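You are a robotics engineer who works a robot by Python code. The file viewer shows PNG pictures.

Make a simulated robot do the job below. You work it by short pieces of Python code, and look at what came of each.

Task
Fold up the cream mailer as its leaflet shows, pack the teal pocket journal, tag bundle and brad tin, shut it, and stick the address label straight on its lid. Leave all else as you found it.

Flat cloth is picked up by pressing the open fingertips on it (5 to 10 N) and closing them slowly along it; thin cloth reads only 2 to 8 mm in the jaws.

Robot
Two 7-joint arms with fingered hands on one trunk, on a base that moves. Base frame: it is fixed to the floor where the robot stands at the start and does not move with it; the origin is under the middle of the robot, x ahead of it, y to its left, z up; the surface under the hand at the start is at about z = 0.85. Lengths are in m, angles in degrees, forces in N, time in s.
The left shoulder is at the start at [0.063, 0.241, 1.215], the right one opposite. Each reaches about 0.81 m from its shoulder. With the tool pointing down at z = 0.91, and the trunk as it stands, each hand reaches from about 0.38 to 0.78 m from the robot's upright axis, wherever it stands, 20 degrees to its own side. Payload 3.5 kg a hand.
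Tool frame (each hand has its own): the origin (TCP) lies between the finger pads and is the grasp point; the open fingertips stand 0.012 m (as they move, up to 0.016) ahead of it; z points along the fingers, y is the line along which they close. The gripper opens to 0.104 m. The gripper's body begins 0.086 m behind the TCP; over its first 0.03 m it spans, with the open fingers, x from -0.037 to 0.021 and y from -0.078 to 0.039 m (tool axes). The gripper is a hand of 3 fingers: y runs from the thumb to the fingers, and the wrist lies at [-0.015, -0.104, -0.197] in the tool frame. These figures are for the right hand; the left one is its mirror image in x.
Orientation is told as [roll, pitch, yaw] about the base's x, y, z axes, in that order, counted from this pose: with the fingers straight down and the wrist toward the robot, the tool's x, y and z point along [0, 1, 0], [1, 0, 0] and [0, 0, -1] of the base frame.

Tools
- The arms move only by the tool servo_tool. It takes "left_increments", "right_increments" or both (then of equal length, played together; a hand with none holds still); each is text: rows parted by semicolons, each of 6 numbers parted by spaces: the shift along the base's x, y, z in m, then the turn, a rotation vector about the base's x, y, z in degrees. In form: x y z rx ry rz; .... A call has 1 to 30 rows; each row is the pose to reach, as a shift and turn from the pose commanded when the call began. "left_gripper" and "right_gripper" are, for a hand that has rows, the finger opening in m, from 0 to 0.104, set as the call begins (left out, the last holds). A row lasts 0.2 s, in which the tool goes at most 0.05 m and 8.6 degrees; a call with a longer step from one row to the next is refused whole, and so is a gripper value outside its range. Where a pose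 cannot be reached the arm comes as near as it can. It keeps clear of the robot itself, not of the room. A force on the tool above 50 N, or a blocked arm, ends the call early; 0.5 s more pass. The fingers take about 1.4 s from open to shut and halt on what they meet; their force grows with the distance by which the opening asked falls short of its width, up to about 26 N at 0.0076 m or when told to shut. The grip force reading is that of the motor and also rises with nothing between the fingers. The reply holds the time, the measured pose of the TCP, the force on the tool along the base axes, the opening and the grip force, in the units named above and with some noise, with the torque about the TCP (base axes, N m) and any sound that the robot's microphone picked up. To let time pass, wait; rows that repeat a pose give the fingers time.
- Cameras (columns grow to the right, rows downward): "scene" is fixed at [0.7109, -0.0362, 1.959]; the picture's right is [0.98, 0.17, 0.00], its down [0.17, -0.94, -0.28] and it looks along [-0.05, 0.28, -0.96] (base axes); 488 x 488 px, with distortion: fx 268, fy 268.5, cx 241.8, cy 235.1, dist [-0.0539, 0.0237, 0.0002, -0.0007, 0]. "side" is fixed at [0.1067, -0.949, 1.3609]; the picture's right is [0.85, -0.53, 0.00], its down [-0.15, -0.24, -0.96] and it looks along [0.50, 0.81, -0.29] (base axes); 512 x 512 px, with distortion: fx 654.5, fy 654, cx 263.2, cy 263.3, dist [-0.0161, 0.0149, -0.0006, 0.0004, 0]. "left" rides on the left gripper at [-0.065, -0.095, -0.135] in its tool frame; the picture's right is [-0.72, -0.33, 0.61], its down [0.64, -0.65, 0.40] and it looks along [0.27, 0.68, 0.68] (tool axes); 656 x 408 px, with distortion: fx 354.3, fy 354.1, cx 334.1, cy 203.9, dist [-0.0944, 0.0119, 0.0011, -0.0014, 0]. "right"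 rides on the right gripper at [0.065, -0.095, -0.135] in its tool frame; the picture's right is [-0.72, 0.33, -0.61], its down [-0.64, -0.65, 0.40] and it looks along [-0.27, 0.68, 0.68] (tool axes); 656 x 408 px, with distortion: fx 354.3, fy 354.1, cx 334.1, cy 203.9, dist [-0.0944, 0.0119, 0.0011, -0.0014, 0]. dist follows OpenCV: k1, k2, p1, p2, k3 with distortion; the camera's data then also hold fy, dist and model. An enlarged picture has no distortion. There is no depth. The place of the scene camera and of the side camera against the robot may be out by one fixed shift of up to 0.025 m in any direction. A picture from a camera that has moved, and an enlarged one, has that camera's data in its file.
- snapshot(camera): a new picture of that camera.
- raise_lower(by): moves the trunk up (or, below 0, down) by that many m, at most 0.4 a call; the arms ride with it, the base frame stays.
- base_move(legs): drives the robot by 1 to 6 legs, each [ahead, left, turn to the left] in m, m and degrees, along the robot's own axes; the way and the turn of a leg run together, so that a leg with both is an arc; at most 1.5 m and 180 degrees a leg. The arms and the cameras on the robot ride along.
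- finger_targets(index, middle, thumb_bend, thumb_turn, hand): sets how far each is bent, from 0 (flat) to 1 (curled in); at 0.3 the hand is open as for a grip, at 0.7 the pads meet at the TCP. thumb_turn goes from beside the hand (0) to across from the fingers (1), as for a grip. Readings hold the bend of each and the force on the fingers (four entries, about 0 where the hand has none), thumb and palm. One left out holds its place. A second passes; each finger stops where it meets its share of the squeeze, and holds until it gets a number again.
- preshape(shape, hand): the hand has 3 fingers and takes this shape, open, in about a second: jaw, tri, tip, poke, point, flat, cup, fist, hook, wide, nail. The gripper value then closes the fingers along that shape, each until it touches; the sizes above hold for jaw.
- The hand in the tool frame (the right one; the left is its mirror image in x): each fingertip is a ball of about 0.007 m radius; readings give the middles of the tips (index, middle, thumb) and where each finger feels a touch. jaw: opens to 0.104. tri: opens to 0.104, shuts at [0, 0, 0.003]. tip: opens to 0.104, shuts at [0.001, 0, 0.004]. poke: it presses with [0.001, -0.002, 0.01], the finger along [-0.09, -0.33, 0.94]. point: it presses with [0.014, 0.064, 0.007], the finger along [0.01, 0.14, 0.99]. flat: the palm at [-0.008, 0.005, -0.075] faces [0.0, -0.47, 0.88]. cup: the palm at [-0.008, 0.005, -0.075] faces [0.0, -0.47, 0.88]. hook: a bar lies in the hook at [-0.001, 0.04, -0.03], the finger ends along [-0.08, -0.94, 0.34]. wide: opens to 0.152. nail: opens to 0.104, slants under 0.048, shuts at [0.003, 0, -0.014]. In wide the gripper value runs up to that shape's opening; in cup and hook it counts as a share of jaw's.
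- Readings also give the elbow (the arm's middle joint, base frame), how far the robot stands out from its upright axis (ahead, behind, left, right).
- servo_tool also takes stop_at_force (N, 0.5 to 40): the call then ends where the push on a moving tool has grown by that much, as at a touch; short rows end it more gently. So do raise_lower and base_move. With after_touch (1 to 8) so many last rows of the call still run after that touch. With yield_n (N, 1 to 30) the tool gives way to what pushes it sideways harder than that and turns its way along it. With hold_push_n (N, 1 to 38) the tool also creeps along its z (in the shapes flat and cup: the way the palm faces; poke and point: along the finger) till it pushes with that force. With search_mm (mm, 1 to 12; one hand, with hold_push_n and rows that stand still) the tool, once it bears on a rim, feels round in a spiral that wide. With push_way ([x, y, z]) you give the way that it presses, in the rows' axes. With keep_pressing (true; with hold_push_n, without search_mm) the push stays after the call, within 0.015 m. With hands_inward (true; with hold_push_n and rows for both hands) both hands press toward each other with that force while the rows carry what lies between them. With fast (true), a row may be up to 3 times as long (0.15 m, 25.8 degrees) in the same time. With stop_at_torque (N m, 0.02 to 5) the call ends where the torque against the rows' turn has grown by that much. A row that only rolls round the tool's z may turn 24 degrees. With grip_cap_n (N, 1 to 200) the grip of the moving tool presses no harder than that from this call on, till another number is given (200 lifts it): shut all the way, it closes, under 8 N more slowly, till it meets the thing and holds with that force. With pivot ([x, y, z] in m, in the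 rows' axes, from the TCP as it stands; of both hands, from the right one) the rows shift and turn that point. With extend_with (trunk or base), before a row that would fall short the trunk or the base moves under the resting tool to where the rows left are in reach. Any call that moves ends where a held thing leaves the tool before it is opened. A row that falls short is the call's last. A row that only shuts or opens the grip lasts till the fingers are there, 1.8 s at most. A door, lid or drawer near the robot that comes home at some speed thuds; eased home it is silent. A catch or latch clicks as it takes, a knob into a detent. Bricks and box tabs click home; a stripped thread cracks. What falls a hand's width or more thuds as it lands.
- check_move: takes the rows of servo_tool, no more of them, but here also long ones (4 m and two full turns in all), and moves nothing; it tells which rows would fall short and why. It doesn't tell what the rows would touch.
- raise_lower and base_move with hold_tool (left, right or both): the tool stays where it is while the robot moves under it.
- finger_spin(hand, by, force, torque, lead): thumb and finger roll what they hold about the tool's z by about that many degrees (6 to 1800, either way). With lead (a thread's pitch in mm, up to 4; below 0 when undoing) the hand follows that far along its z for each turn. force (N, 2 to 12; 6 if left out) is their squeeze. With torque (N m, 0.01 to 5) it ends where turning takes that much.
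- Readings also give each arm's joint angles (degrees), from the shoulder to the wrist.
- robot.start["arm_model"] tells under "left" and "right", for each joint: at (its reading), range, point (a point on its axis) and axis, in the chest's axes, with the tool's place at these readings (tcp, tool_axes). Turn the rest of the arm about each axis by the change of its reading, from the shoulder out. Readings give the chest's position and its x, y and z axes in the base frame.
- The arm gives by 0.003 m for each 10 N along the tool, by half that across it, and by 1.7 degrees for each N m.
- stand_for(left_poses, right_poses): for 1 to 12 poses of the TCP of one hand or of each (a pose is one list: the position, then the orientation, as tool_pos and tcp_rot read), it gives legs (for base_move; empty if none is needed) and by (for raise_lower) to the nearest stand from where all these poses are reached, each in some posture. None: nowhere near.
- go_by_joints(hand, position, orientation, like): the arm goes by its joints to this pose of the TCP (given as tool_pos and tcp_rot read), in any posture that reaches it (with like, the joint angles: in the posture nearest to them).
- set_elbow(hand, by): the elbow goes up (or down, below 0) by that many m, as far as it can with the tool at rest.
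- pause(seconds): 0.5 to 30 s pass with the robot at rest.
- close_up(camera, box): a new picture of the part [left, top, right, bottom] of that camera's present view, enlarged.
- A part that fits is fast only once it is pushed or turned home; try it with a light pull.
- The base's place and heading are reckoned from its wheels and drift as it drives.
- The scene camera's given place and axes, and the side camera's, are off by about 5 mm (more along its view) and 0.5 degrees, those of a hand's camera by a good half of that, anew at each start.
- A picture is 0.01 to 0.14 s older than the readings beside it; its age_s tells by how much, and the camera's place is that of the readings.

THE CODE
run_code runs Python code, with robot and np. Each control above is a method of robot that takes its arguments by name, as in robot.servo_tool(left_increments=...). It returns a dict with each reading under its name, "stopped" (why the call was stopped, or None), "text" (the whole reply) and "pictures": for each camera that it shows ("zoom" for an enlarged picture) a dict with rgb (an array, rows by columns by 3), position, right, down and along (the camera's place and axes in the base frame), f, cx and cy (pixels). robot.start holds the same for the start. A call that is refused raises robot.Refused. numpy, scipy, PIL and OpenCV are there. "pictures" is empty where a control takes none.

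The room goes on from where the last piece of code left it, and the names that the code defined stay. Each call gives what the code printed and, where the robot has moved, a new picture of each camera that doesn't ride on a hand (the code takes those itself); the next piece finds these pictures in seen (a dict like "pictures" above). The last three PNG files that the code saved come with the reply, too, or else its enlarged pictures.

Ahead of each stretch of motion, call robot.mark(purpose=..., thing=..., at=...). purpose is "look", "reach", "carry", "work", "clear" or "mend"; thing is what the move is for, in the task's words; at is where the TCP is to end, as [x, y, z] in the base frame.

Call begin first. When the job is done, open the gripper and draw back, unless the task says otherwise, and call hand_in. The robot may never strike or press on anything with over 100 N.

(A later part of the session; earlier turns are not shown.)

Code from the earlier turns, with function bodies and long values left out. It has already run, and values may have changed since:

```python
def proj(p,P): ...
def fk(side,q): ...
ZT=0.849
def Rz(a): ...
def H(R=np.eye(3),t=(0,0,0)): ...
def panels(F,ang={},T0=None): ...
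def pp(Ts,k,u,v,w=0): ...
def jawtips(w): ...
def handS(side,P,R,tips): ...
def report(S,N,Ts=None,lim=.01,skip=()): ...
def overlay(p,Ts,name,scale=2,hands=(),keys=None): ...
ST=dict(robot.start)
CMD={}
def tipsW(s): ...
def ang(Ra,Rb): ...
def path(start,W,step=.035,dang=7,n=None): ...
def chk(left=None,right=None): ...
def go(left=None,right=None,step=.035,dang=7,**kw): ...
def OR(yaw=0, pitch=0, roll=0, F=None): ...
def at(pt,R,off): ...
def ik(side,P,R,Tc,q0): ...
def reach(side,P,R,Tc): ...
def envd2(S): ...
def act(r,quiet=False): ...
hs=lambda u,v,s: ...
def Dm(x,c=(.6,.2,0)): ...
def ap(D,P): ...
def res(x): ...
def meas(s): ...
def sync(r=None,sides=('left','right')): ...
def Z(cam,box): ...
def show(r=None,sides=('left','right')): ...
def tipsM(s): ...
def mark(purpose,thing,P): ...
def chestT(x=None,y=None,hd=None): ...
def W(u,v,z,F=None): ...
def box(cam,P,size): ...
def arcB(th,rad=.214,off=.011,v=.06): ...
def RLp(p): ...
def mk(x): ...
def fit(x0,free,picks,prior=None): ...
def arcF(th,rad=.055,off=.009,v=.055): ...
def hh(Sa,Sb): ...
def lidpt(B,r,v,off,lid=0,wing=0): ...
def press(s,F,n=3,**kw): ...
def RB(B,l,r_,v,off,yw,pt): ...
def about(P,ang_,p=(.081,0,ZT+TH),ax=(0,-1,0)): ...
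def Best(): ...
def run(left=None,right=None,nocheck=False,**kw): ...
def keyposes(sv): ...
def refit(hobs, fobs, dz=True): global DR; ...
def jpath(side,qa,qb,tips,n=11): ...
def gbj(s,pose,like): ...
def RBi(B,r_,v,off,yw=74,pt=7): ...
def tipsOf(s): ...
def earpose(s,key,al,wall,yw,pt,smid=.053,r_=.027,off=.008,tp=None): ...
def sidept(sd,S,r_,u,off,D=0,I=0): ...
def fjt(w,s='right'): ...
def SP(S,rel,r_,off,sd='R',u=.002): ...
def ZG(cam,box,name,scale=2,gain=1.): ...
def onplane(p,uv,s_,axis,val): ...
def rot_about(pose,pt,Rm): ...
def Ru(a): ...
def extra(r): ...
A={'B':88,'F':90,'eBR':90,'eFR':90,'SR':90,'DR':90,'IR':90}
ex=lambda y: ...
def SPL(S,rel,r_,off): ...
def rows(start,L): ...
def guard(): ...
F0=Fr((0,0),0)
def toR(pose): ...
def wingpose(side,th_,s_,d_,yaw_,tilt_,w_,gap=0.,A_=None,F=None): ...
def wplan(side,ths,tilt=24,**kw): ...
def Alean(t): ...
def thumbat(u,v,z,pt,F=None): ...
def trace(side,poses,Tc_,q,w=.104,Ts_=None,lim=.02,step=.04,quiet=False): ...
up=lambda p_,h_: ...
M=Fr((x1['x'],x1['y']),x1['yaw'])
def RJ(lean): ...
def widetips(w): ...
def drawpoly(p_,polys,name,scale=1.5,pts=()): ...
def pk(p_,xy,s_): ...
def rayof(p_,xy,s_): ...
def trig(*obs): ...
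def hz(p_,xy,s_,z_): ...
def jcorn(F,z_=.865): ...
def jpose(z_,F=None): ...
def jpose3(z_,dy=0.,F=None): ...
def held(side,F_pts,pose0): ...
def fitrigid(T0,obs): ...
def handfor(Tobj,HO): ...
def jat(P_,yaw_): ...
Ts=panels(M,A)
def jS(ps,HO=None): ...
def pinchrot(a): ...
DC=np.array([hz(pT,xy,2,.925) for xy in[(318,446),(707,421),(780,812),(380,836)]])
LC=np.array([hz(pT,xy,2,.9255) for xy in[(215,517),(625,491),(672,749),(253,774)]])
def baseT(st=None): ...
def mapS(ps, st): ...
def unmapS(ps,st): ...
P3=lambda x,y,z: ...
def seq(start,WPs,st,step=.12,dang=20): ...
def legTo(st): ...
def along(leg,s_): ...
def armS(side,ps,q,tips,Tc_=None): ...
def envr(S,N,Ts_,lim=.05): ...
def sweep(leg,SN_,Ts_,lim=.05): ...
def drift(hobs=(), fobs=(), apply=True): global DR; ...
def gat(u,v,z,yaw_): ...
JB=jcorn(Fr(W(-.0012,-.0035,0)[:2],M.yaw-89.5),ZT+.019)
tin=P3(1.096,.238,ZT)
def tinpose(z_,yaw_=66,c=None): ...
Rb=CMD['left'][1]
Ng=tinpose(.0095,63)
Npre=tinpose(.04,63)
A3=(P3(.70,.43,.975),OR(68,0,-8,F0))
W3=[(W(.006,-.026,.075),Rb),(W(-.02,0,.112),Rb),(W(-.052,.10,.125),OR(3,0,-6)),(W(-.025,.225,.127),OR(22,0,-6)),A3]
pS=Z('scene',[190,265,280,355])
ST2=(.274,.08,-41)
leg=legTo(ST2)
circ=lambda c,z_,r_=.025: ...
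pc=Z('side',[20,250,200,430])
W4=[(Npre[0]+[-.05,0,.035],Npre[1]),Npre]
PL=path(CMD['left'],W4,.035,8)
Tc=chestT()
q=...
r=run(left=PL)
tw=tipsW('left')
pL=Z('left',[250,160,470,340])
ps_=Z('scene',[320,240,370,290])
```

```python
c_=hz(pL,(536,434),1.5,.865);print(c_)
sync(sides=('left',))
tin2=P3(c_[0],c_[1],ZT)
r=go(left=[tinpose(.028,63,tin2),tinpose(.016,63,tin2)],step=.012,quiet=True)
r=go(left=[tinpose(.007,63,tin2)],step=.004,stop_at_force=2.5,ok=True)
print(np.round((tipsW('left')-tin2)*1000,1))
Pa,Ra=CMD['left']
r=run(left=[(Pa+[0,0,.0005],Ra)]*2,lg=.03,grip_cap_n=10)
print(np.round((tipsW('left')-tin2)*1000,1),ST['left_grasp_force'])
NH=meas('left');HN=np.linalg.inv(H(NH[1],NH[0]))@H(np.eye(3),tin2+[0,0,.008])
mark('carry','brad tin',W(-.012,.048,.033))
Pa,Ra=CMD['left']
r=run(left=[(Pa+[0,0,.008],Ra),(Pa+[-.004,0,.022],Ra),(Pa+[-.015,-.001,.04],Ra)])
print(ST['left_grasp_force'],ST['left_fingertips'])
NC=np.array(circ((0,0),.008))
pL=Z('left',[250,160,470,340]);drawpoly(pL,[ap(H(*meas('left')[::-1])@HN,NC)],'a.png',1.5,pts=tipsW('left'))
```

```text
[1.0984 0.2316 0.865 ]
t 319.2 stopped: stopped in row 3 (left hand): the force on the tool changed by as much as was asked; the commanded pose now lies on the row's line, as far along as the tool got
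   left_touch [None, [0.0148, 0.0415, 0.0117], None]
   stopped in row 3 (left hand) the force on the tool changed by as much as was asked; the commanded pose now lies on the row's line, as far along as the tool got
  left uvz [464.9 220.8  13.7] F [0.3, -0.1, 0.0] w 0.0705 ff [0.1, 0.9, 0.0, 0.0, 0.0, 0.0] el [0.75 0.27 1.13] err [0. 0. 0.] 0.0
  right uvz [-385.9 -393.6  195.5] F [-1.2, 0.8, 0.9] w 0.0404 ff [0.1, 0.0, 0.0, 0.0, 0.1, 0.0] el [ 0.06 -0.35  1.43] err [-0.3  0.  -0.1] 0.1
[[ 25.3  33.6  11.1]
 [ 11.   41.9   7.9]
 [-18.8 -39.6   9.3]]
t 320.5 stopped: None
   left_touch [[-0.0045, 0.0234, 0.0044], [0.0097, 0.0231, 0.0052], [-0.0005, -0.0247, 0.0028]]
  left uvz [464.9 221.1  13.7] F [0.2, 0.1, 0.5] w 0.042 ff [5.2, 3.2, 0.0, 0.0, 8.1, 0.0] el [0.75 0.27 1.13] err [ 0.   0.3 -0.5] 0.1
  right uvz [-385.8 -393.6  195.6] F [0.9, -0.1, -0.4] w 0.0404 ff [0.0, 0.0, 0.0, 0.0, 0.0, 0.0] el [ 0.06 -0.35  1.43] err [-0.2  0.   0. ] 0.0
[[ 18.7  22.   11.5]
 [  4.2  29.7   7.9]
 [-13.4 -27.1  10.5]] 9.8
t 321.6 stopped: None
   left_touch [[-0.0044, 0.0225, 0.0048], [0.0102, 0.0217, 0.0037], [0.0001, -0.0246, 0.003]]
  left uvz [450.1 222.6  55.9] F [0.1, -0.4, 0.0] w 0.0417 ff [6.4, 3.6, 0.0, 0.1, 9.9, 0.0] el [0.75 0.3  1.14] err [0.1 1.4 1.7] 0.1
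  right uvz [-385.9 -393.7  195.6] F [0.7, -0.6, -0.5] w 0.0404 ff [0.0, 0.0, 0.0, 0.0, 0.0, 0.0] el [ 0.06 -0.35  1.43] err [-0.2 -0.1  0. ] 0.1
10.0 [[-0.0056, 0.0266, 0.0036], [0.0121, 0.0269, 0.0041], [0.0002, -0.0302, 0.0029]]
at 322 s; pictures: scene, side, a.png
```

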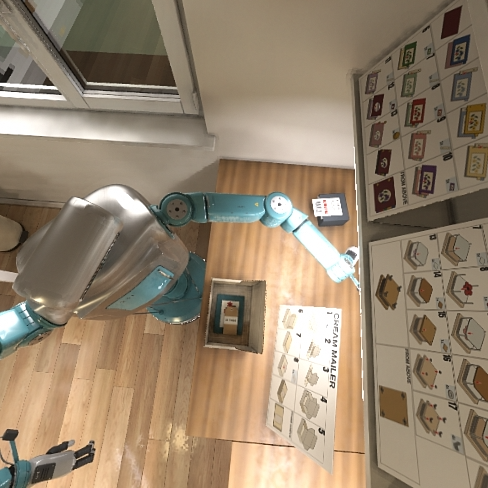

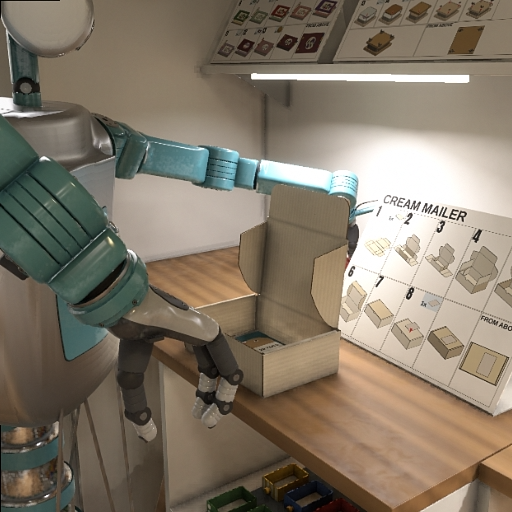

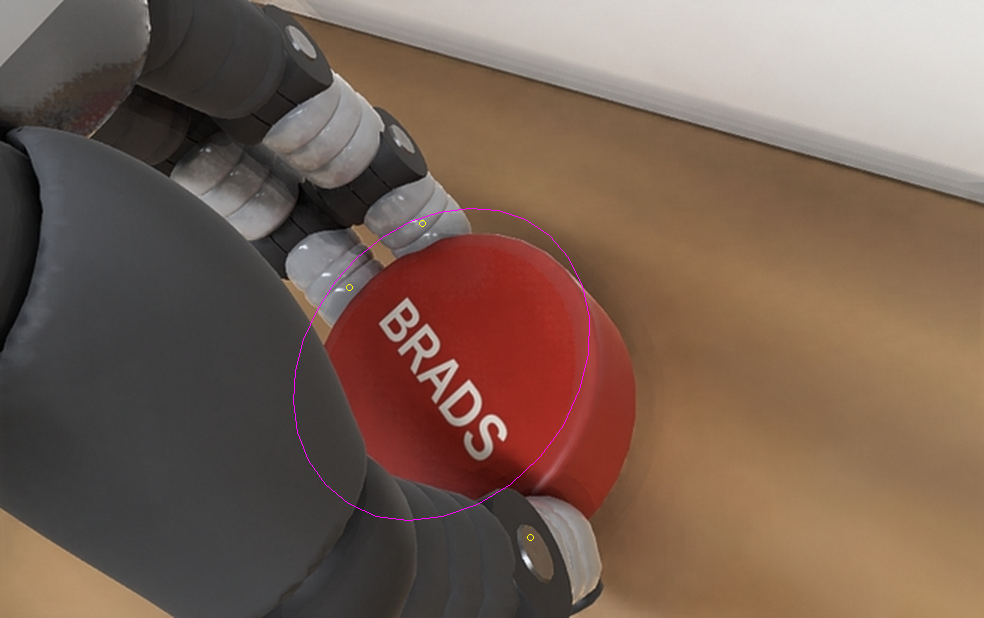

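```python
sync(sides=('left',))
HN=H(np.eye(3),(0,-.002,.001))@HN
S3=(.155,-.025,7)
B4=(P3(.955,.175,.975),OR(42,0,-10,F0))
W5=[(P3(1.03,.21,.945),OR(55,0,-10,F0)),B4]
PL=path(CMD['left'],W5,.04,8);Tc=chestT();q=ST['left_joint angles']
for ps in PL:
    q,e,el=ik('left',*ps,Tc,q);print(ps[0].round(3),el.round(2),reach('left',*ps,Tc)[0],envr(*armS('left',ps,q,jawtips(.046)),Ts,.07))
leg=legTo(S3);print(leg);sweep(leg,armS('left',B4,q,jawtips(.046)),Ts,.07)
sweep(leg,armS('right',meas('right'),ST['right_joint angles'],jawtips(.04)),Ts,.07)
A4=unmapS(B4,S3);Tc2=chestT(*S3);print(A4[0])
def nat(u,v,z,yaw_): return handfor(H(Rz(M.yaw+yaw_-63),W(u,v,z)),HN)
W6=[(P3(.61,.30,.975),OR(40,0,-10,F0)),(W(-.05,.13,.122),OR(8,0,-10)),nat(-.03,.06,.10,0),nat(-.012,.048,.06,0),nat(-.012,.048,.027,0)]
for ps in path(A4,W6,.05,8):
    q,e,el=ik('left',*ps,Tc2,q);print('   ',np.round((M.l(ps[0])-[0,0,ZT])*1000),np.round(q[3:]),round(e,3),el.round(2),reach('left',*ps,Tc2)[0],envr(*armS('left',ps,q,jawtips(.046),Tc2),Ts,.04))
qN=q.copy()
def AA(phi,th_,B=None):
    B=A['B'] if B is None else B
    return dict(A,B=B,lid=180-B-phi,tuck=th_)
def tuckpt(phi,th_,d_,v_=0,off=.007,B=None): return pp(panels(M,AA(phi,th_,B)),'tuck',.308+d_,v_,-off)
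def lidp(phi,s_,v_=0,off=.007,B=None,inner=False): return pp(panels(M,AA(phi,0,B)),'lid',.154+s_,v_,(.003+off) if inner else -off)
def supp(phi,s_=.122,gap=0.,pt=62,v_=.012): return at(lidp(phi,s_,v_,.0075+gap,inner=True),OR(-8,pt,0),[.0025,.0585,.0035])
WT=.07
def thpose(phi,th_,d_,pt,gap=0.,w_=WT,B=None,v_=0): return at(tuckpt(phi,th_,d_,v_,.0075+gap,B),OR(0,pt,0),jawtips(w_)[2])
for ps in path(nat(-.012,.048,.027,0),[(W(-.012,.04,.09),OR(0,18,-4)),supp(96,gap=.012),supp(96)],.04,9):
    q,e,el=ik('left',*ps,Tc2,q);print(' s ',np.round((M.l(ps[0])-[0,0,ZT])*1000),np.round(q),round(e,3),el.round(2),reach('left',*ps,Tc2)[0],envr(*armS('left',ps,q,jawtips(.1),Tc2),Ts,.02))
SLs=handS('left',*supp(96),jawtips(.104))
qr=ST['right_joint angles'];pr=unmapS(meas('right'),S3)
for ps in path(pr,[(W(.02,-.2,.33),OR(25,0,0)),(W(.15,-.08,.34),OR(5,-5,0)),thpose(96,0,.052,-5,.01)],.04,8): qr,e,el=ik('right',*ps,Tc2,qr)
for phi,th_,d_,pt in[(96,0,.052,-5),(93,25,.052,-5),(93,50,.052,-5),(93,72,.05,-6),(78,82,.048,-8),(60,92,.046,-8),(45,102,.045,5),(30,103,.045,19),(18,102,.04,24)]:
    ps=thpose(phi,th_,d_,pt);qr,e,el=ik('right',*ps,Tc2,qr);T_=panels(M,AA(phi,th_))
    print(phi,th_,np.round((M.l(ps[0])-[0,0,ZT])*1000),np.round(qr),round(e,3),el.round(2),reach('right',*ps,Tc2)[0],envr(*armS('right',ps,qr,jawtips(WT),Tc2),T_,.02),report(*SLs,T_,.02) if phi>90 else '',np.round((M.l(tuckpt(phi,th_,.0675,0,0))-[0,0,ZT])*1000))
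```

```text
[1.054 0.22  0.929] [0.75 0.34 1.16] 0.5 {'table': ('middle', 68), 'back': ('index', 60), 'leaflet': ('cam', 46)}
[1.023 0.207 0.949] [0.74 0.36 1.17] 0.462 {'leaflet': ('cam', 35)}
[0.989 0.192 0.964] [0.73 0.38 1.18] 0.423 {'leaflet': ('cam', 36)}
[0.955 0.175 0.975] [0.72 0.39 1.18] 0.386 {'leaflet': ('cam', 65), 'tuck': ('wrist', 56)}
[-0.0833, -0.1433, 47.0]
   0.0 [0.272 0.086] {'leaflet': ('cam', 65), 'tuck': ('wrist', 56)}
   0.2 [0.242 0.072] {}
   0.4 [0.215 0.053] {}
   0.6 [0.191 0.031] {'wall': ('arm', 55)}
   0.8 [0.17  0.004] {'wall': ('arm', 37)}
   1.0 [ 0.155 -0.025] {'wall': ('arm', 36), 'sill': ('middle', 45)}
   0.0 [0.272 0.086] {}
   0.2 [0.242 0.072] {}
   0.4 [0.215 0.053] {}
   0.6 [0.191 0.031] {}
   0.8 [0.17  0.004] {}
   1.0 [ 0.155 -0.025] {}
[0.5557 0.5351 0.9765]
    [-37. 536. 127.] [112.  44. -93. 113.] 0.0 [0.25 0.51 1.18] 0.372 {'wall': ('arm', 40)}
    [-28. 499. 127.] [115.  43. -93. 111.] 0.0 [0.26 0.51 1.17] 0.359 {}
    [-21. 461. 127.] [118.  42. -92. 108.] 0.0 [0.27 0.51 1.17] 0.349 {}
    [-16. 424. 127.] [120.  41. -91. 105.] 0.0 [0.29 0.5  1.16] 0.339 {}
    [-14. 386. 126.] [122.  41. -90. 102.] 0.0 [0.3  0.49 1.16] 0.331 {}
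    [-14. 349. 126.] [124.  40. -89.  99.] 0.0 [0.31 0.49 1.15] 0.323 {}
    [-19. 306. 126.] [126.  40. -90.  98.] 0.0 [0.33 0.48 1.15] 0.315 {}
    [-27. 258. 125.] [128.  39. -92.  97.] 0.0 [0.36 0.46 1.14] 0.308 {}
    [-37. 212. 124.] [128.  38. -94.  97.] 0.0 [0.38 0.44 1.13] 0.305 {}
    [-46. 165. 123.] [128.  37. -94.  96.] 0.0 [0.4  0.41 1.12] 0.309 {}
    [-50. 117. 121.] [125.  36. -94.  94.] 0.0 [0.43 0.38 1.12] 0.322 {'F': ('thumb', 36), 'eFL': ('thumb', 39), 'SL': ('middle', 31), 'DL': ('middle', 29), 'IL': ('thumb', 33), 'wL': ('index', 29)}
    [-36.  72. 113.] [117.  35. -90.  91.] 0.0 [0.44 0.34 1.11] 0.354 {'F': ('thumb', 30), 'SL': ('middle', 39), 'DL': ('middle', 33), 'IL': ('middle', 32), 'wL': ('middle', 10)}
    [-13.  50.  81.] [107.  32. -83.  87.] 0.0 [0.45 0.32 1.1 ] 0.391 {'F': ('thumb', 23), 'wL': ('palm', 16)}
    [-10.  48.  34.] [103.  27. -77.  88.] 0.0 [0.44 0.32 1.08] 0.408 {'table': ('middle', 21), 'base': ('middle', 18), 'F': ('thumb', 10), 'B': ('middle', 35), 'lid': ('middle', 36), 'SL': ('palm', 40), 'DL': ('middle', 33), 'IL': ('middle', 31), 'wL': ('palm', 21)}
 s  [-11.  45.  62.] [ 71.  17. -88. 108.  20. -84.  91.] 0.0 [0.44 0.31 1.09] 0.389 {'F': ('thumb', -6)}
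 s  [-12.  41.  85.] [ 73.  15. -90. 111.  13. -91.  93.] 0.0 [0.45 0.3  1.09] 0.376 {'F': ('thumb', -1)}
 s  [-11.  37. 102.] [ 73.  14. -94. 114.   4. -94.  96.] 0.0 [0.45 0.3  1.1 ] 0.367 {'F': ('thumb', 6)}
 s  [ -6.  31. 117.] [ 74.  13. -97. 114.  -4. -95.  97.] 0.0 [0.45 0.29 1.1 ] 0.364 {'F': ('thumb', 17)}
 s  [  3.  26. 131.] [  75.   12. -101.  113.  -13.  -95.   99.] 0.0 [0.46 0.29 1.1 ] 0.369 {}
 s  [ 16.  20. 142.] [  75.   11. -104.  110.  -21.  -94.  101.] 0.0 [0.46 0.28 1.1 ] 0.381 {}
 s  [ 33.  16. 148.] [  75.   10. -108.  105.  -30.  -93.  105.] 0.0 [0.46 0.28 1.1 ] 0.401 {}
 s  [ 58.  14. 148.] [  75.    9. -109.   97.  -35.  -89.  109.] 0.0 [0.46 0.27 1.1 ] 0.427 {'lid': ('middle', 2)}
96 0 [158.  -0. 279.] [-33. 145.   2.  95.  29.  11. 170.] 0.353 [ 0.45 -0.41  1.39] 0.542 {'tuck': ('thumb', -9)} {'lid': ('middle', 0)} [109.  -0. 296.]
93 25 [124.   0. 281.] [-29. 145.   3.  99.  28.  10. 170.] 0.323 [ 0.44 -0.41  1.4 ] 0.511 {'tuck': ('thumb', -2)} {'lid': ('middle', -6), 'tuck': ('middle', 16)} [ 69.  -0. 293.]
93 50 [103.  -0. 271.] [-28. 145.   4. 102.  29.   9. 170.] 0.31 [ 0.43 -0.41  1.41] 0.49 {'tuck': ('thumb', -2)} {'lid': ('middle', -6), 'tuck': ('middle', 16)} [ 45.   0. 277.]
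93 72 [ 92.   0. 255.] [-28. 145.   5. 104.  30.   8. 170.] 0.306 [ 0.43 -0.41  1.4 ] 0.48 {'tuck': ('thumb', -2)} {'lid': ('middle', -6), 'tuck': ('middle', 14)} [ 30.   0. 255.]
78 82 [ 47.   0. 229.] [-26. 145.   7. 110.  30.   6. 170.] 0.283 [ 0.42 -0.41  1.41] 0.442 {'tuck': ('thumb', -2)}  [-15.   0. 223.]
60 92 [  6.   0. 190.] [-27. 145.  10. 116.  37.  -0. 168.] 0.282 [ 0.43 -0.41  1.41] 0.4 {'lid': ('index', 9), 'tuck': ('thumb', -2)}  [-50.   0. 175.]
45 102 [-14.  -0. 159.] [-64. 145.  69. 121.  52. -78. 107.] 0.089 [ 0.51 -0.38  1.29] 0.342 {'lid': ('index', 8), 'tuck': ('thumb', -2)}  [-62.  -0. 129.]
30 103 [-31.   0. 129.] [-64. 145.  59. 132.  30. -92. 126.] 0.142 [ 0.51 -0.38  1.29] 0.305 {'lid': ('index', 7), 'tuck': ('thumb', -2)}  [-70.   0.  89.]
18 102 [-37.   0. 105.] [ -64.  145.   54.  135.   21. -100.  134.] 0.189 [ 0.51 -0.38  1.29] 0.304 {'F': ('thumb', 3), 'lid': ('index', 4), 'tuck': ('thumb', -2)}  [-70.   0.  57.]
at 322 s; pictures: none, as the robot has not moved
```

```python
B4=(P3(.955,.185,.975),OR(40,0,-10,F0))
W5=[(P3(1.03,.22,.945),OR(52,0,-10,F0)),B4]
r=go(left=W5,step=.04,dang=8)
S3=(.158,-.028,6)
leg=legTo(S3);print(leg);sweep(leg,armS('left',meas('left'),ST['left_joint angles'],jawtips(.046)),Ts,.06)
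print(ST['right_joint angles'])
```

```text
t 322.9 stopped: None
   left_touch [[-0.0051, 0.0229, 0.0046], [0.0096, 0.0218, 0.004], [0.0, -0.0247, 0.0034]]
  left uvz [321.1 189.8 122.8] F [0.3, -0.1, -0.1] w 0.0417 ff [6.4, 3.6, 0.0, 0.0, 9.8, 0.1] el [0.7  0.41 1.19] err [ 3.2  2.1 -3.2] 0.4
  right uvz [-385.6 -393.5  195.6] F [0.0, -0.3, -0.1] w 0.0404 ff [0.1, 0.0, 0.0, 0.0, 0.1, 0.0] el [ 0.06 -0.35  1.43] err [0.  0.1 0. ] 0.1
[-0.0782, -0.1459, 46.0]
   0.0 [0.272 0.086] {}
   0.2 [0.243 0.071] {}
   0.4 [0.216 0.052] {}
   0.6 [0.192 0.028] {'wall': ('arm', 54)}
   0.8 [0.173 0.002] {'wall': ('arm', 38)}
   1.0 [ 0.158 -0.028] {'wall': ('arm', 38), 'sill': ('palm', 49)}
[2.6, 138.5, -30.7, 119.7, 9.6, 28.4, 87.2]
at 323 s; pictures: scene, side
```

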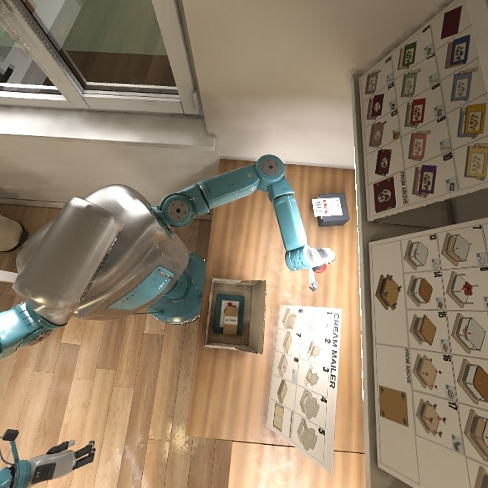

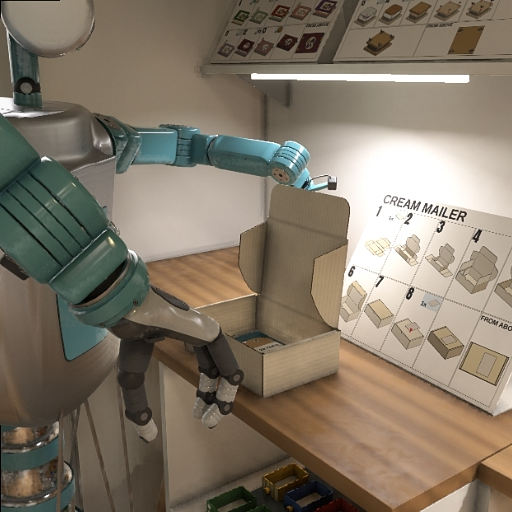

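```python
r=act(robot.base_move(legs=[leg]));sync()
print(ST['robot x, y, heading'],baseT()[:2,3],extra(r),ST['left_grasp_force'])
pL=Z('left',[0,0,656,408]);drawpoly(pL,[LC,DC],'a.png',1.5)
pR=Z('right',[0,0,656,408]);overlay(pR,panels(M,A),'b.png',1.5,keys=['lid','wR','SR','F'])
pc=Z('side',[80,150,420,420]);drawpoly(pc,[],'c.png',2,pts=list(tipsW('left'))+list(tipsW('right')))
```

```text
t 325.4 stopped: None
   left_touch [[-0.0048, 0.0224, 0.0041], [0.01, 0.0217, 0.0041], [0.0001, -0.0248, 0.0023]]
  left uvz [-26.9 557.6 123. ] F [0.4, -0.7, -0.6] w 0.0415 ff [6.1, 3.5, 0.0, 0.0, 9.4, 0.0] el [0.24 0.49 1.18] err [-377.1  336.3   -3. ] 44.3
  right uvz [-126.2 -353.   197.1] F [-0.3, 0.0, -0.4] w 0.0404 ff [0.0, 0.0, 0.1, 0.2, 0.0, 0.0] el [ 0.31 -0.49  1.43] err [254.6  64.3   1.5] 44.4
[0.1566, -0.0485, 5.6] [ 0.1582 -0.0339] [] 9.8
at 325 s; pictures: scene, side, a.png, b.png, c.png
```

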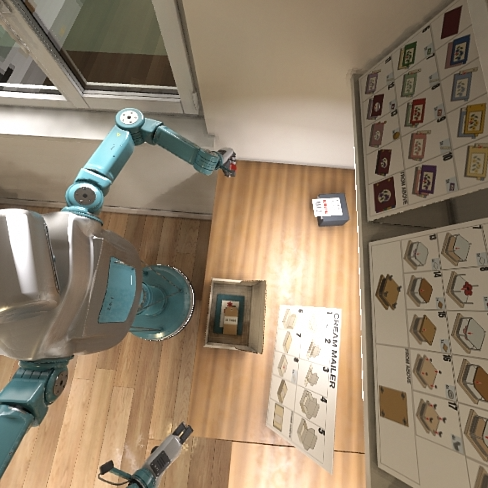

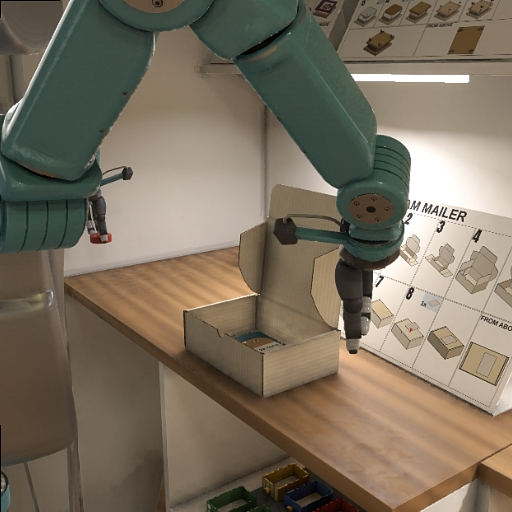

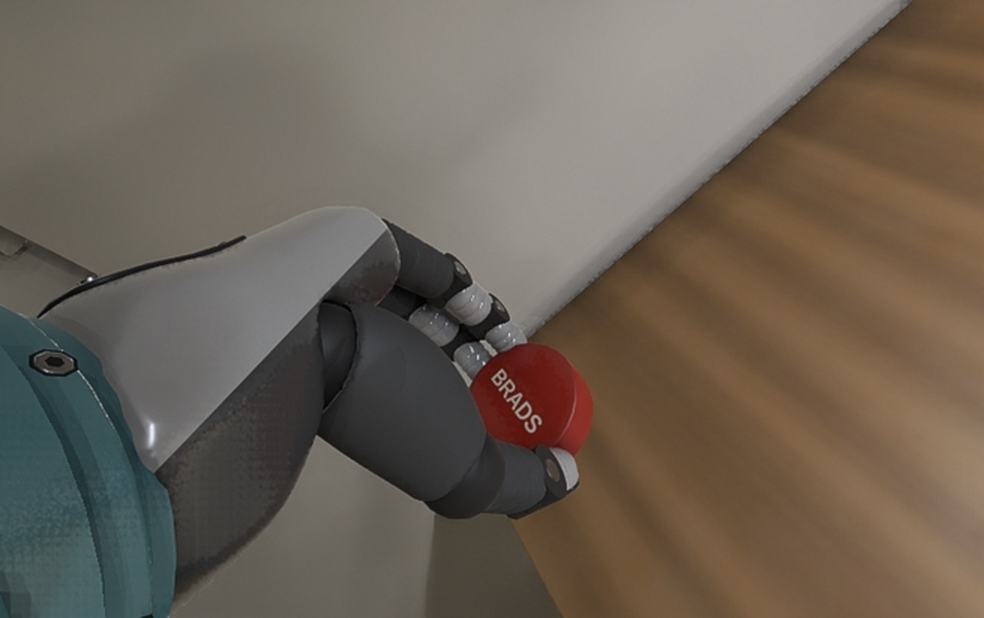

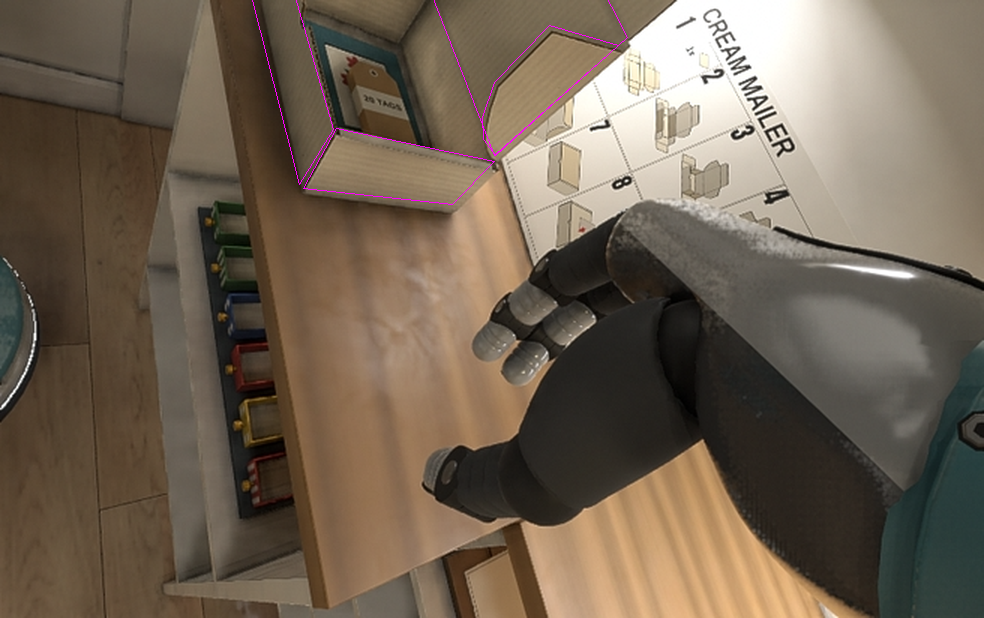

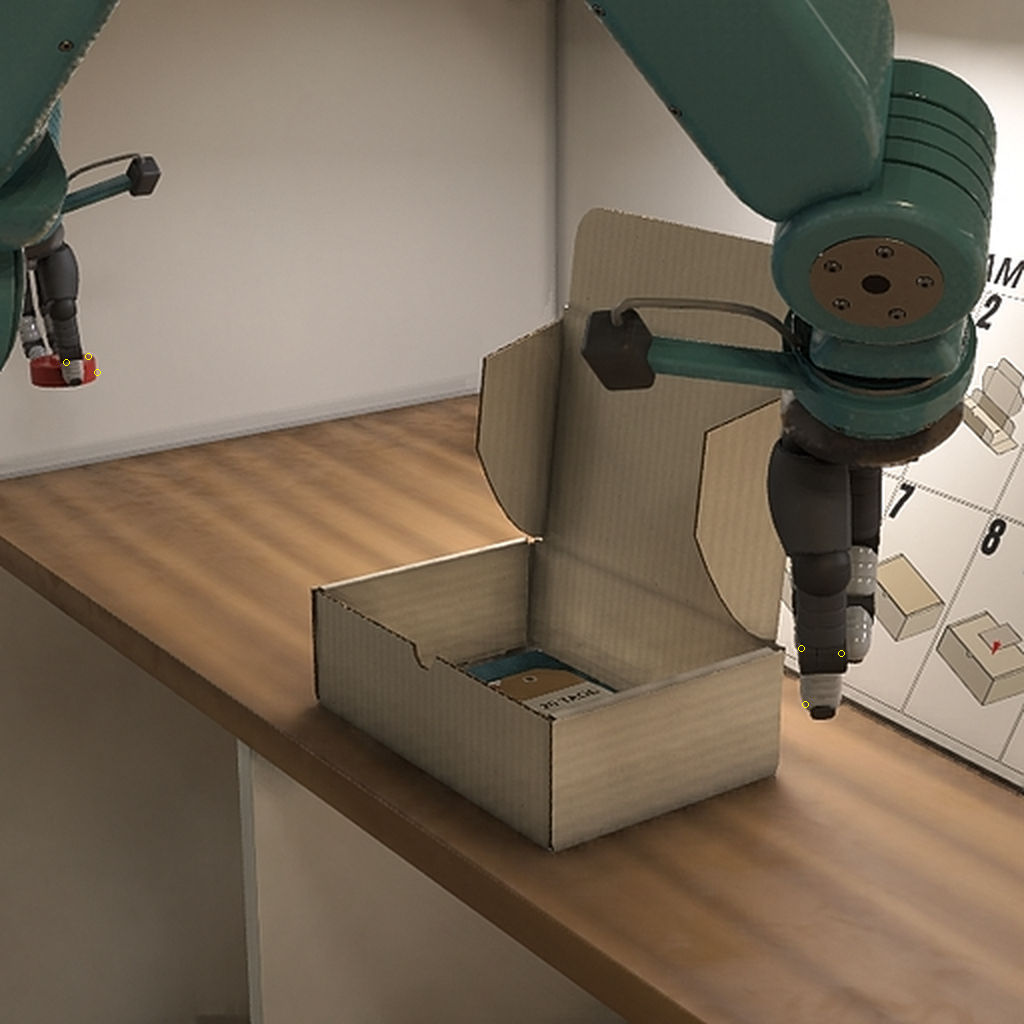

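```python
pa=Z('scene',[210,145,250,185]);drawpoly(pa,[ap(H(*meas('left')[::-1])@HN,NC)],'a.png',2,pts=tipsW('left'))
pb=Z('right',[180,60,360,160]);drawpoly(pb,[],'b.png',1.5)
pd_=Z('side',[330,290,390,360]);drawpoly(pd_,[],'c.png',2,pts=tipsW('right'))
print((proj(pa,ap(H(*meas('left')[::-1])@HN,np.array([[0,0,.008]])))+.5)*2-.5)
```

```text
[[612.027  610.7565]]
at 325 s; pictures: a.png, b.png, c.png
```

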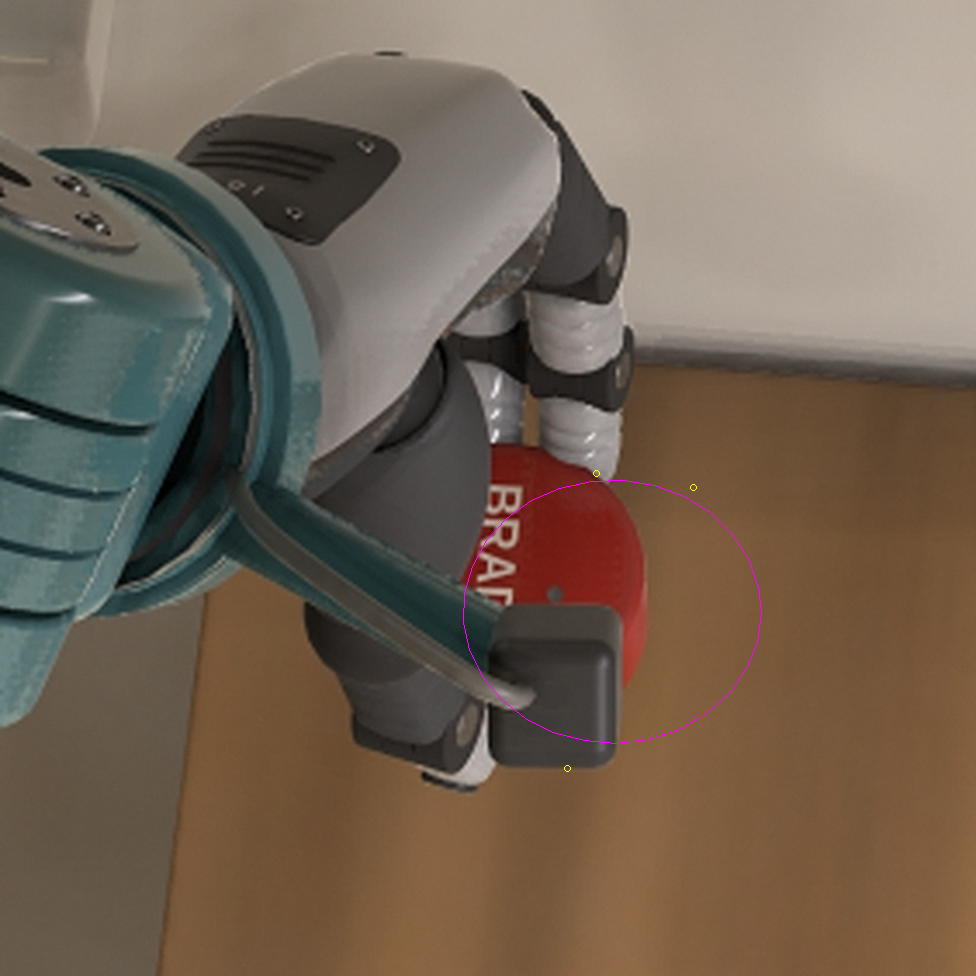

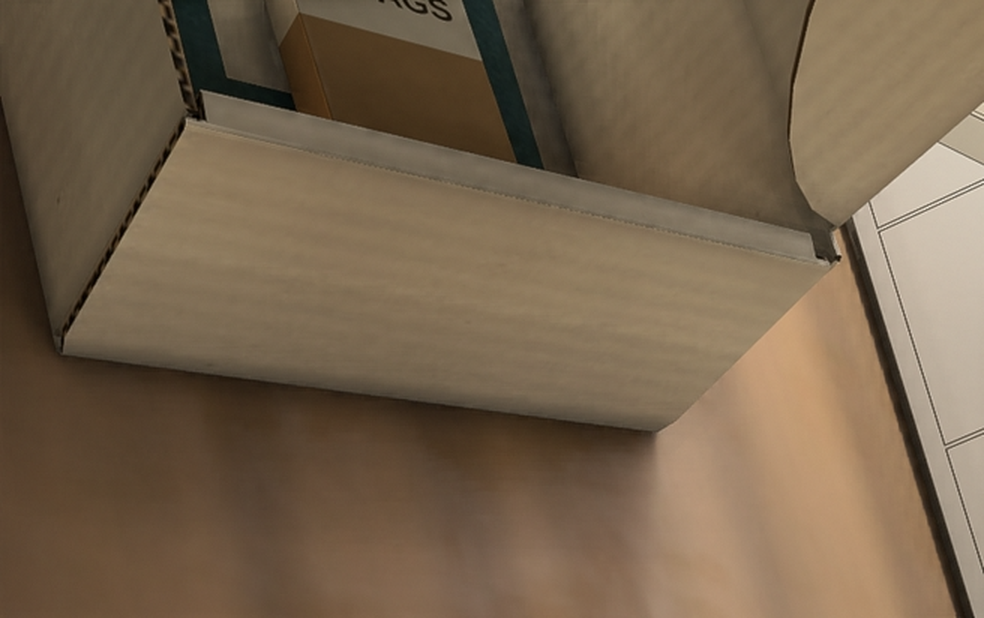

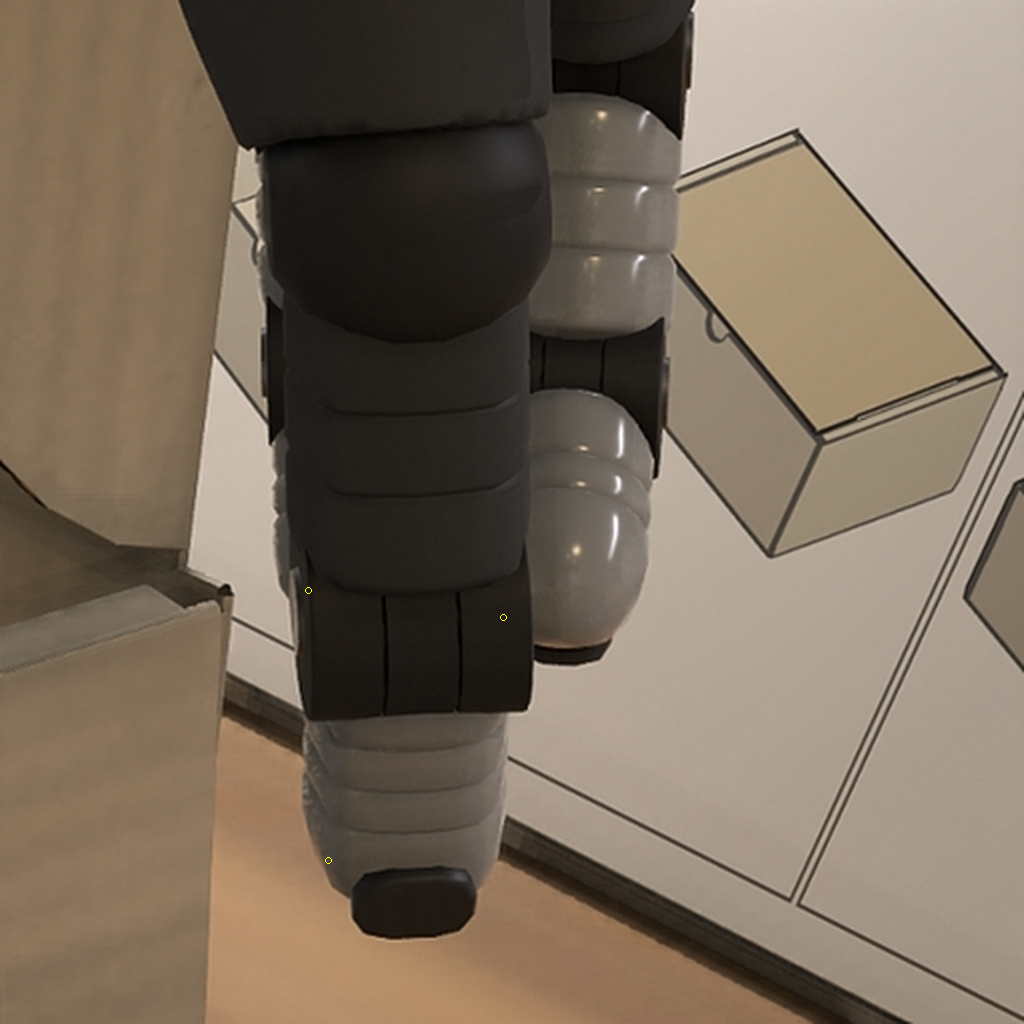

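```python
tl=tipsW('left');tr=tipsW('right')
drift([(pb,(62,354),1.5,W(-.0815,-.121,0)),(pb,(658,431),1.5,W(.0815,-.121,0))],
      [(pa,(581,457),2,tl[0]),(pa,(454,745),2,tl[2]),(pc,(74,373),2,tl[2]),(pd_,(403,828),2,tr[2]),(pd_,(566,573),2,tr[1])])
print(baseT()[:2,3])
W6=[(P3(.605,.30,.975),OR(40,0,-10,F0)),(W(-.058,.13,.122),OR(8,0,-10)),nat(-.04,.06,.105,0),nat(-.01,.052,.07,0),nat(-.007,.053,.045,0)]
PL=path(CMD['left'],W6,.042,8);Tc=chestT();q=ST['left_joint angles']
for ps in PL:
    q,e,el=ik('left',*ps,Tc,q);print(envr(*armS('left',ps,q,jawtips(.046)),Ts,.02),end='')
r=run(left=PL)
pL=Z('left',[160,100,600,408]);drawpoly(pL,[ap(H(*meas('left')[::-1])@HN,NC),JB],'c.png',1.5,pts=tipsW('left'))
pS=Z('scene',[190,265,280,355]);drawpoly(pS,[ap(H(*meas('left')[::-1])@HN,NC),JB],'a.png',2,pts=tipsW('left'))
```

```text
drift mm,mm,deg [ -3.06 -10.22   1.69] res [3.  1.  0.5 1.1 1.9 0.5 2. ]
[ 0.1551 -0.0441]
{}{}{}{}{}{}{}{}{}{}{}{}{}{'wL': ('palm', 16)}{'F': ('thumb', 19), 'wL': ('palm', 9)}t 328.9 stopped: None
   left_touch [[-0.0052, 0.0232, 0.0033], [0.01, 0.0222, 0.0043], [-0.0004, -0.0249, 0.0026]]
  left uvz [-4.5 51.8 51.2] F [-0.7, 0.1, 0.4] w 0.0415 ff [6.0, 3.6, 0.1, 0.0, 9.2, 0.0] el [0.44 0.32 1.09] err [ 0.7 -1.1 -0.5] 0.3
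  right uvz [-118.9 -352.   197.1] F [0.4, -0.9, -0.1] w 0.0404 ff [0.0, 0.1, 0.0, 0.0, 0.1, 0.0] el [ 0.31 -0.49  1.43] err [-0.2 -0.2  0. ] 0.0
at 329 s; pictures: scene, side, c.png, a.png
```

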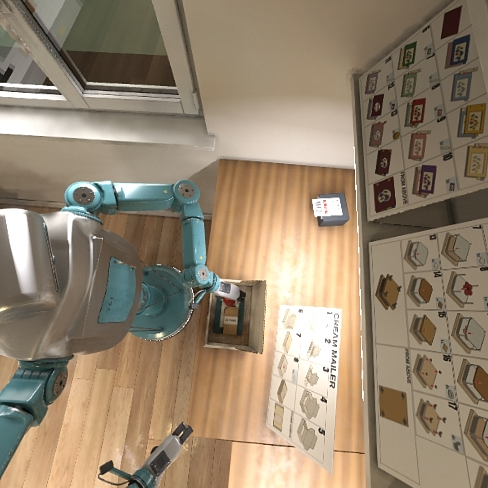

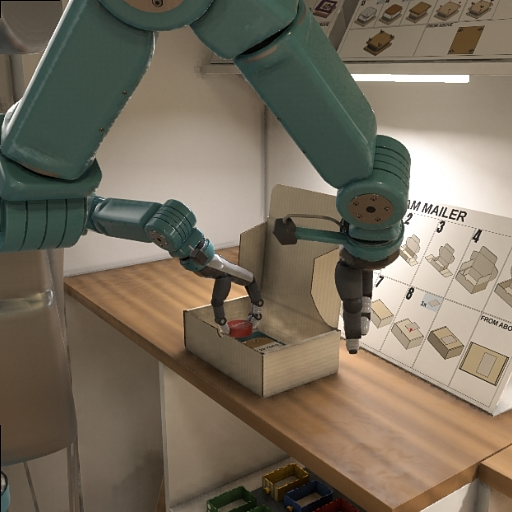

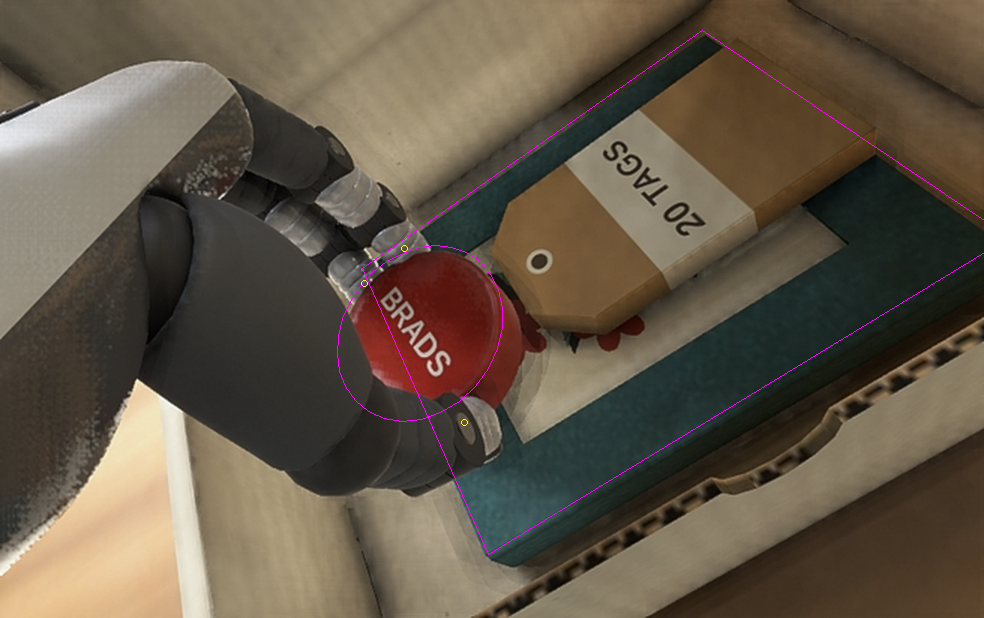

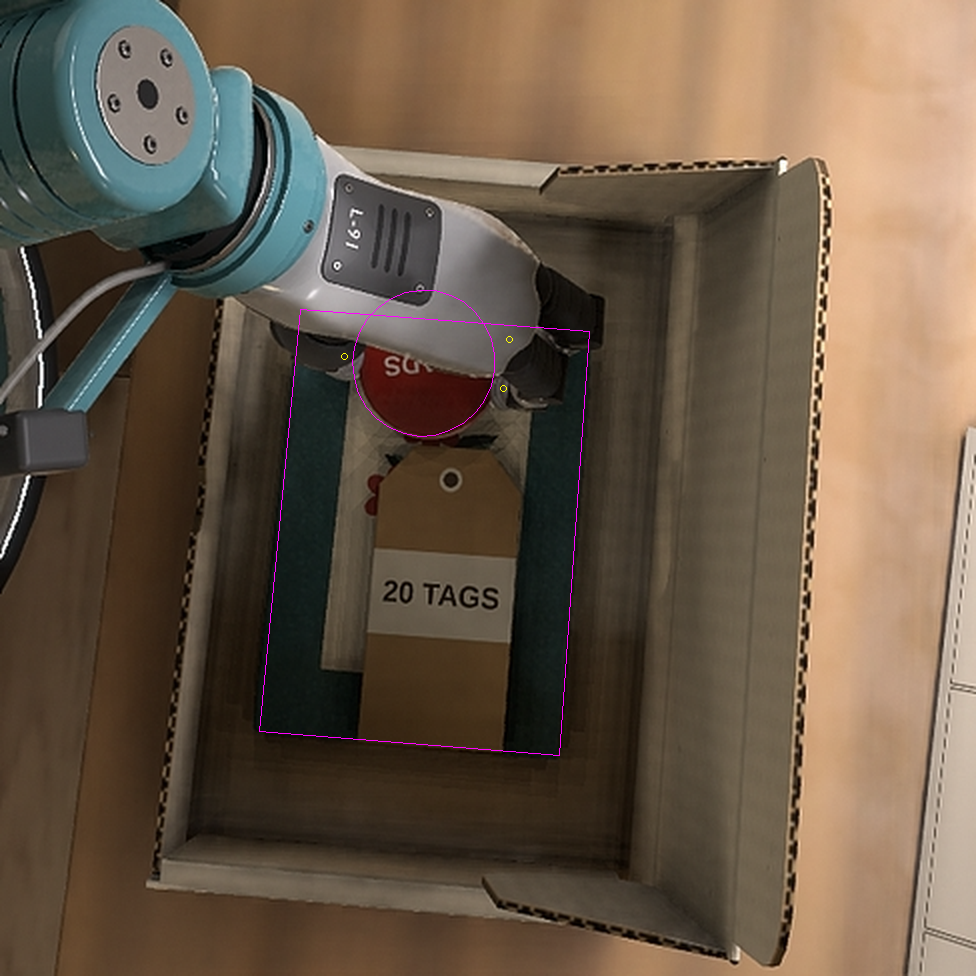

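```python
sync(sides=('left',))
r=go(left=[nat(-.011,.053,.034,0)],step=.008,quiet=True)
r=go(left=[nat(-.011,.053,.023,0)],step=.004,stop_at_force=2,ok=True)
print(tipsM('left'))
mark('clear','brad tin',W(-.005,.04,.09))
r=run(left=[CMD['left']],lg=.06,grip_cap_n=200)
print(tipsM('left'))
pS=Z('scene',[190,265,280,355]);drawpoly(pS,[JB],'a.png',2,pts=tipsW('left'))
pL=Z('left',[160,100,600,408]);drawpoly(pL,[JB],'c.png',1.5)
# right arm: normal posture for the tuck
Tc=chestT();qn=[75,35,-75,90,60,-85,20]
pre=(W(.03,-.20,.335),OR(22,0,0))
qn,e,el=ik('right',*pre,Tc,qn);print(np.round(qn),e,el.round(2))
q0=np.array(ST['right_joint angles'],float)
for s_ in np.linspace(0,1,11):
    q=q0+(qn-q0)*s_;p_,R_,pts_,ax_=fk('right',q);ps=(ap(Tc,p_),Tc[:3,:3]@R_)
    print(np.round((M.l(ps[0])-[0,0,ZT])*1000),ap(Tc,pts_[3]).round(2),envr(*armS('right',ps,q,jawtips(.04)),Ts,.08))
qr=qn
for ps in path(pre,[(W(.15,-.08,.335),OR(5,-5,0)),thpose(96,0,.052,-5,.01)],.04,8): qr,e,el=ik('right',*ps,Tc,qr)
for phi,th_,d_,pt in[(96,0,.052,-5),(93,25,.052,-5),(93,72,.05,-6),(78,82,.048,-8),(60,92,.046,-8),(45,102,.045,5),(30,103,.045,19),(18,102,.04,24)]:
    ps=thpose(phi,th_,d_,pt);qr,e,el=ik('right',*ps,Tc,qr)
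    print(phi,th_,np.round(qr),round(e,3),el.round(2),reach('right',*ps,Tc)[0])
```

```text
t 330.8 stopped: stopped in row 3 (left hand): the force on the tool changed by as much as was asked; the commanded pose now lies on the row's line, as far along as the tool got
   left_touch [[-0.0042, 0.0232, 0.0042], [0.0093, 0.0225, 0.0039], [0.0013, -0.0252, 0.003]]
   stopped in row 3 (left hand) the force on the tool changed by as much as was asked; the commanded pose now lies on the row's line, as far along as the tool got
  left uvz [-8.7 53.7 35.4] F [0.5, 0.7, 1.6] w 0.0412 ff [5.9, 4.5, 0.0, 0.0, 9.1, 0.0] el [0.43 0.31 1.07] err [0. 0. 0.] 0.0
  right uvz [-119.1 -352.1  197. ] F [0.5, 0.9, 0.1] w 0.0404 ff [0.1, 0.1, 0.0, 0.1, 0.0, 0.0] el [ 0.31 -0.49  1.43] err [-0.4 -0.3 -0.1] 0.1
[[ 17.9  47.5  33.2]
 [ 18.2  64.9  29.6]
 [-38.9  53.4  32.1]]
t 332.2 stopped: None
   left_mean force [0.05, -0.11, 0.45]
   right_mean force [0.04, 0.09, 0.09]
  left uvz [-8.8 53.8 35.4] F [0.4, 0.5, -0.4] w 0.0599 ff [0.0, 0.0, 0.0, 0.0, 0.0, 0.0] el [0.43 0.31 1.07] err [-0.1  0.1  0. ] 0.2
  right uvz [-118.9 -352.1  197. ] F [-0.2, -0.2, -0.2] w 0.0404 ff [0.0, 0.0, 0.0, 0.0, 0.0, 0.0] el [ 0.31 -0.49  1.43] err [-0.2 -0.3 -0.1] 0.0
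[[ 28.2  47.2  33. ]
 [ 28.4  64.4  29.4]
 [-47.   54.8  31.4]]
[ 94.  50. -53. 102.  77. -91.  25.] 1.057412760360555e-06 [ 0.47 -0.47  1.22]
[-119. -353.  196.] [ 0.3  -0.48  1.43] {}
[ -61. -382.  225.] [ 0.28 -0.52  1.4 ] {}
[ -20. -416.  251.] [ 0.26 -0.54  1.36] {}
[   9. -444.  266.] [ 0.25 -0.56  1.31] {}
[  30. -459.  270.] [ 0.26 -0.57  1.27] {}
[  49. -452.  266.] [ 0.29 -0.57  1.23] {}
[  65. -423.  262.] [ 0.32 -0.57  1.2 ] {}
[  76. -375.  265.] [ 0.36 -0.55  1.19] {}
[  75. -315.  279.] [ 0.4  -0.53  1.19] {}
[  60. -254.  304.] [ 0.44 -0.5   1.2 ] {}
[  30. -200.  335.] [ 0.47 -0.47  1.22] {}
96 0 [101.   2. -69.  48.  56. -86.  43.] 0.0 [ 0.54 -0.23  1.25] 0.553
93 25 [ 99.   8. -68.  64.  56. -91.  51.] 0.0 [ 0.54 -0.26  1.24] 0.523
93 72 [ 95.  12. -69.  76.  56. -94.  58.] 0.0 [ 0.54 -0.28  1.22] 0.492
78 82 [ 92.  16. -69.  89.  57. -98.  65.] 0.0 [ 0.54 -0.3   1.2 ] 0.454
60 92 [  86.   19.  -72.  101.   54. -100.   73.] 0.0 [ 0.54 -0.32  1.17] 0.413
45 102 [ 82.  23. -79. 116.  38. -99.  85.] 0.0 [ 0.53 -0.33  1.15] 0.356
30 103 [  78.   23.  -91.  125.   15. -102.   94.] 0.0 [ 0.52 -0.34  1.12] 0.319
18 102 [  75.   23.  -97.  125.    5. -103.   98.] 0.0 [ 0.52 -0.34  1.11] 0.318
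at 332 s; pictures: scene, side, a.png, c.png
```

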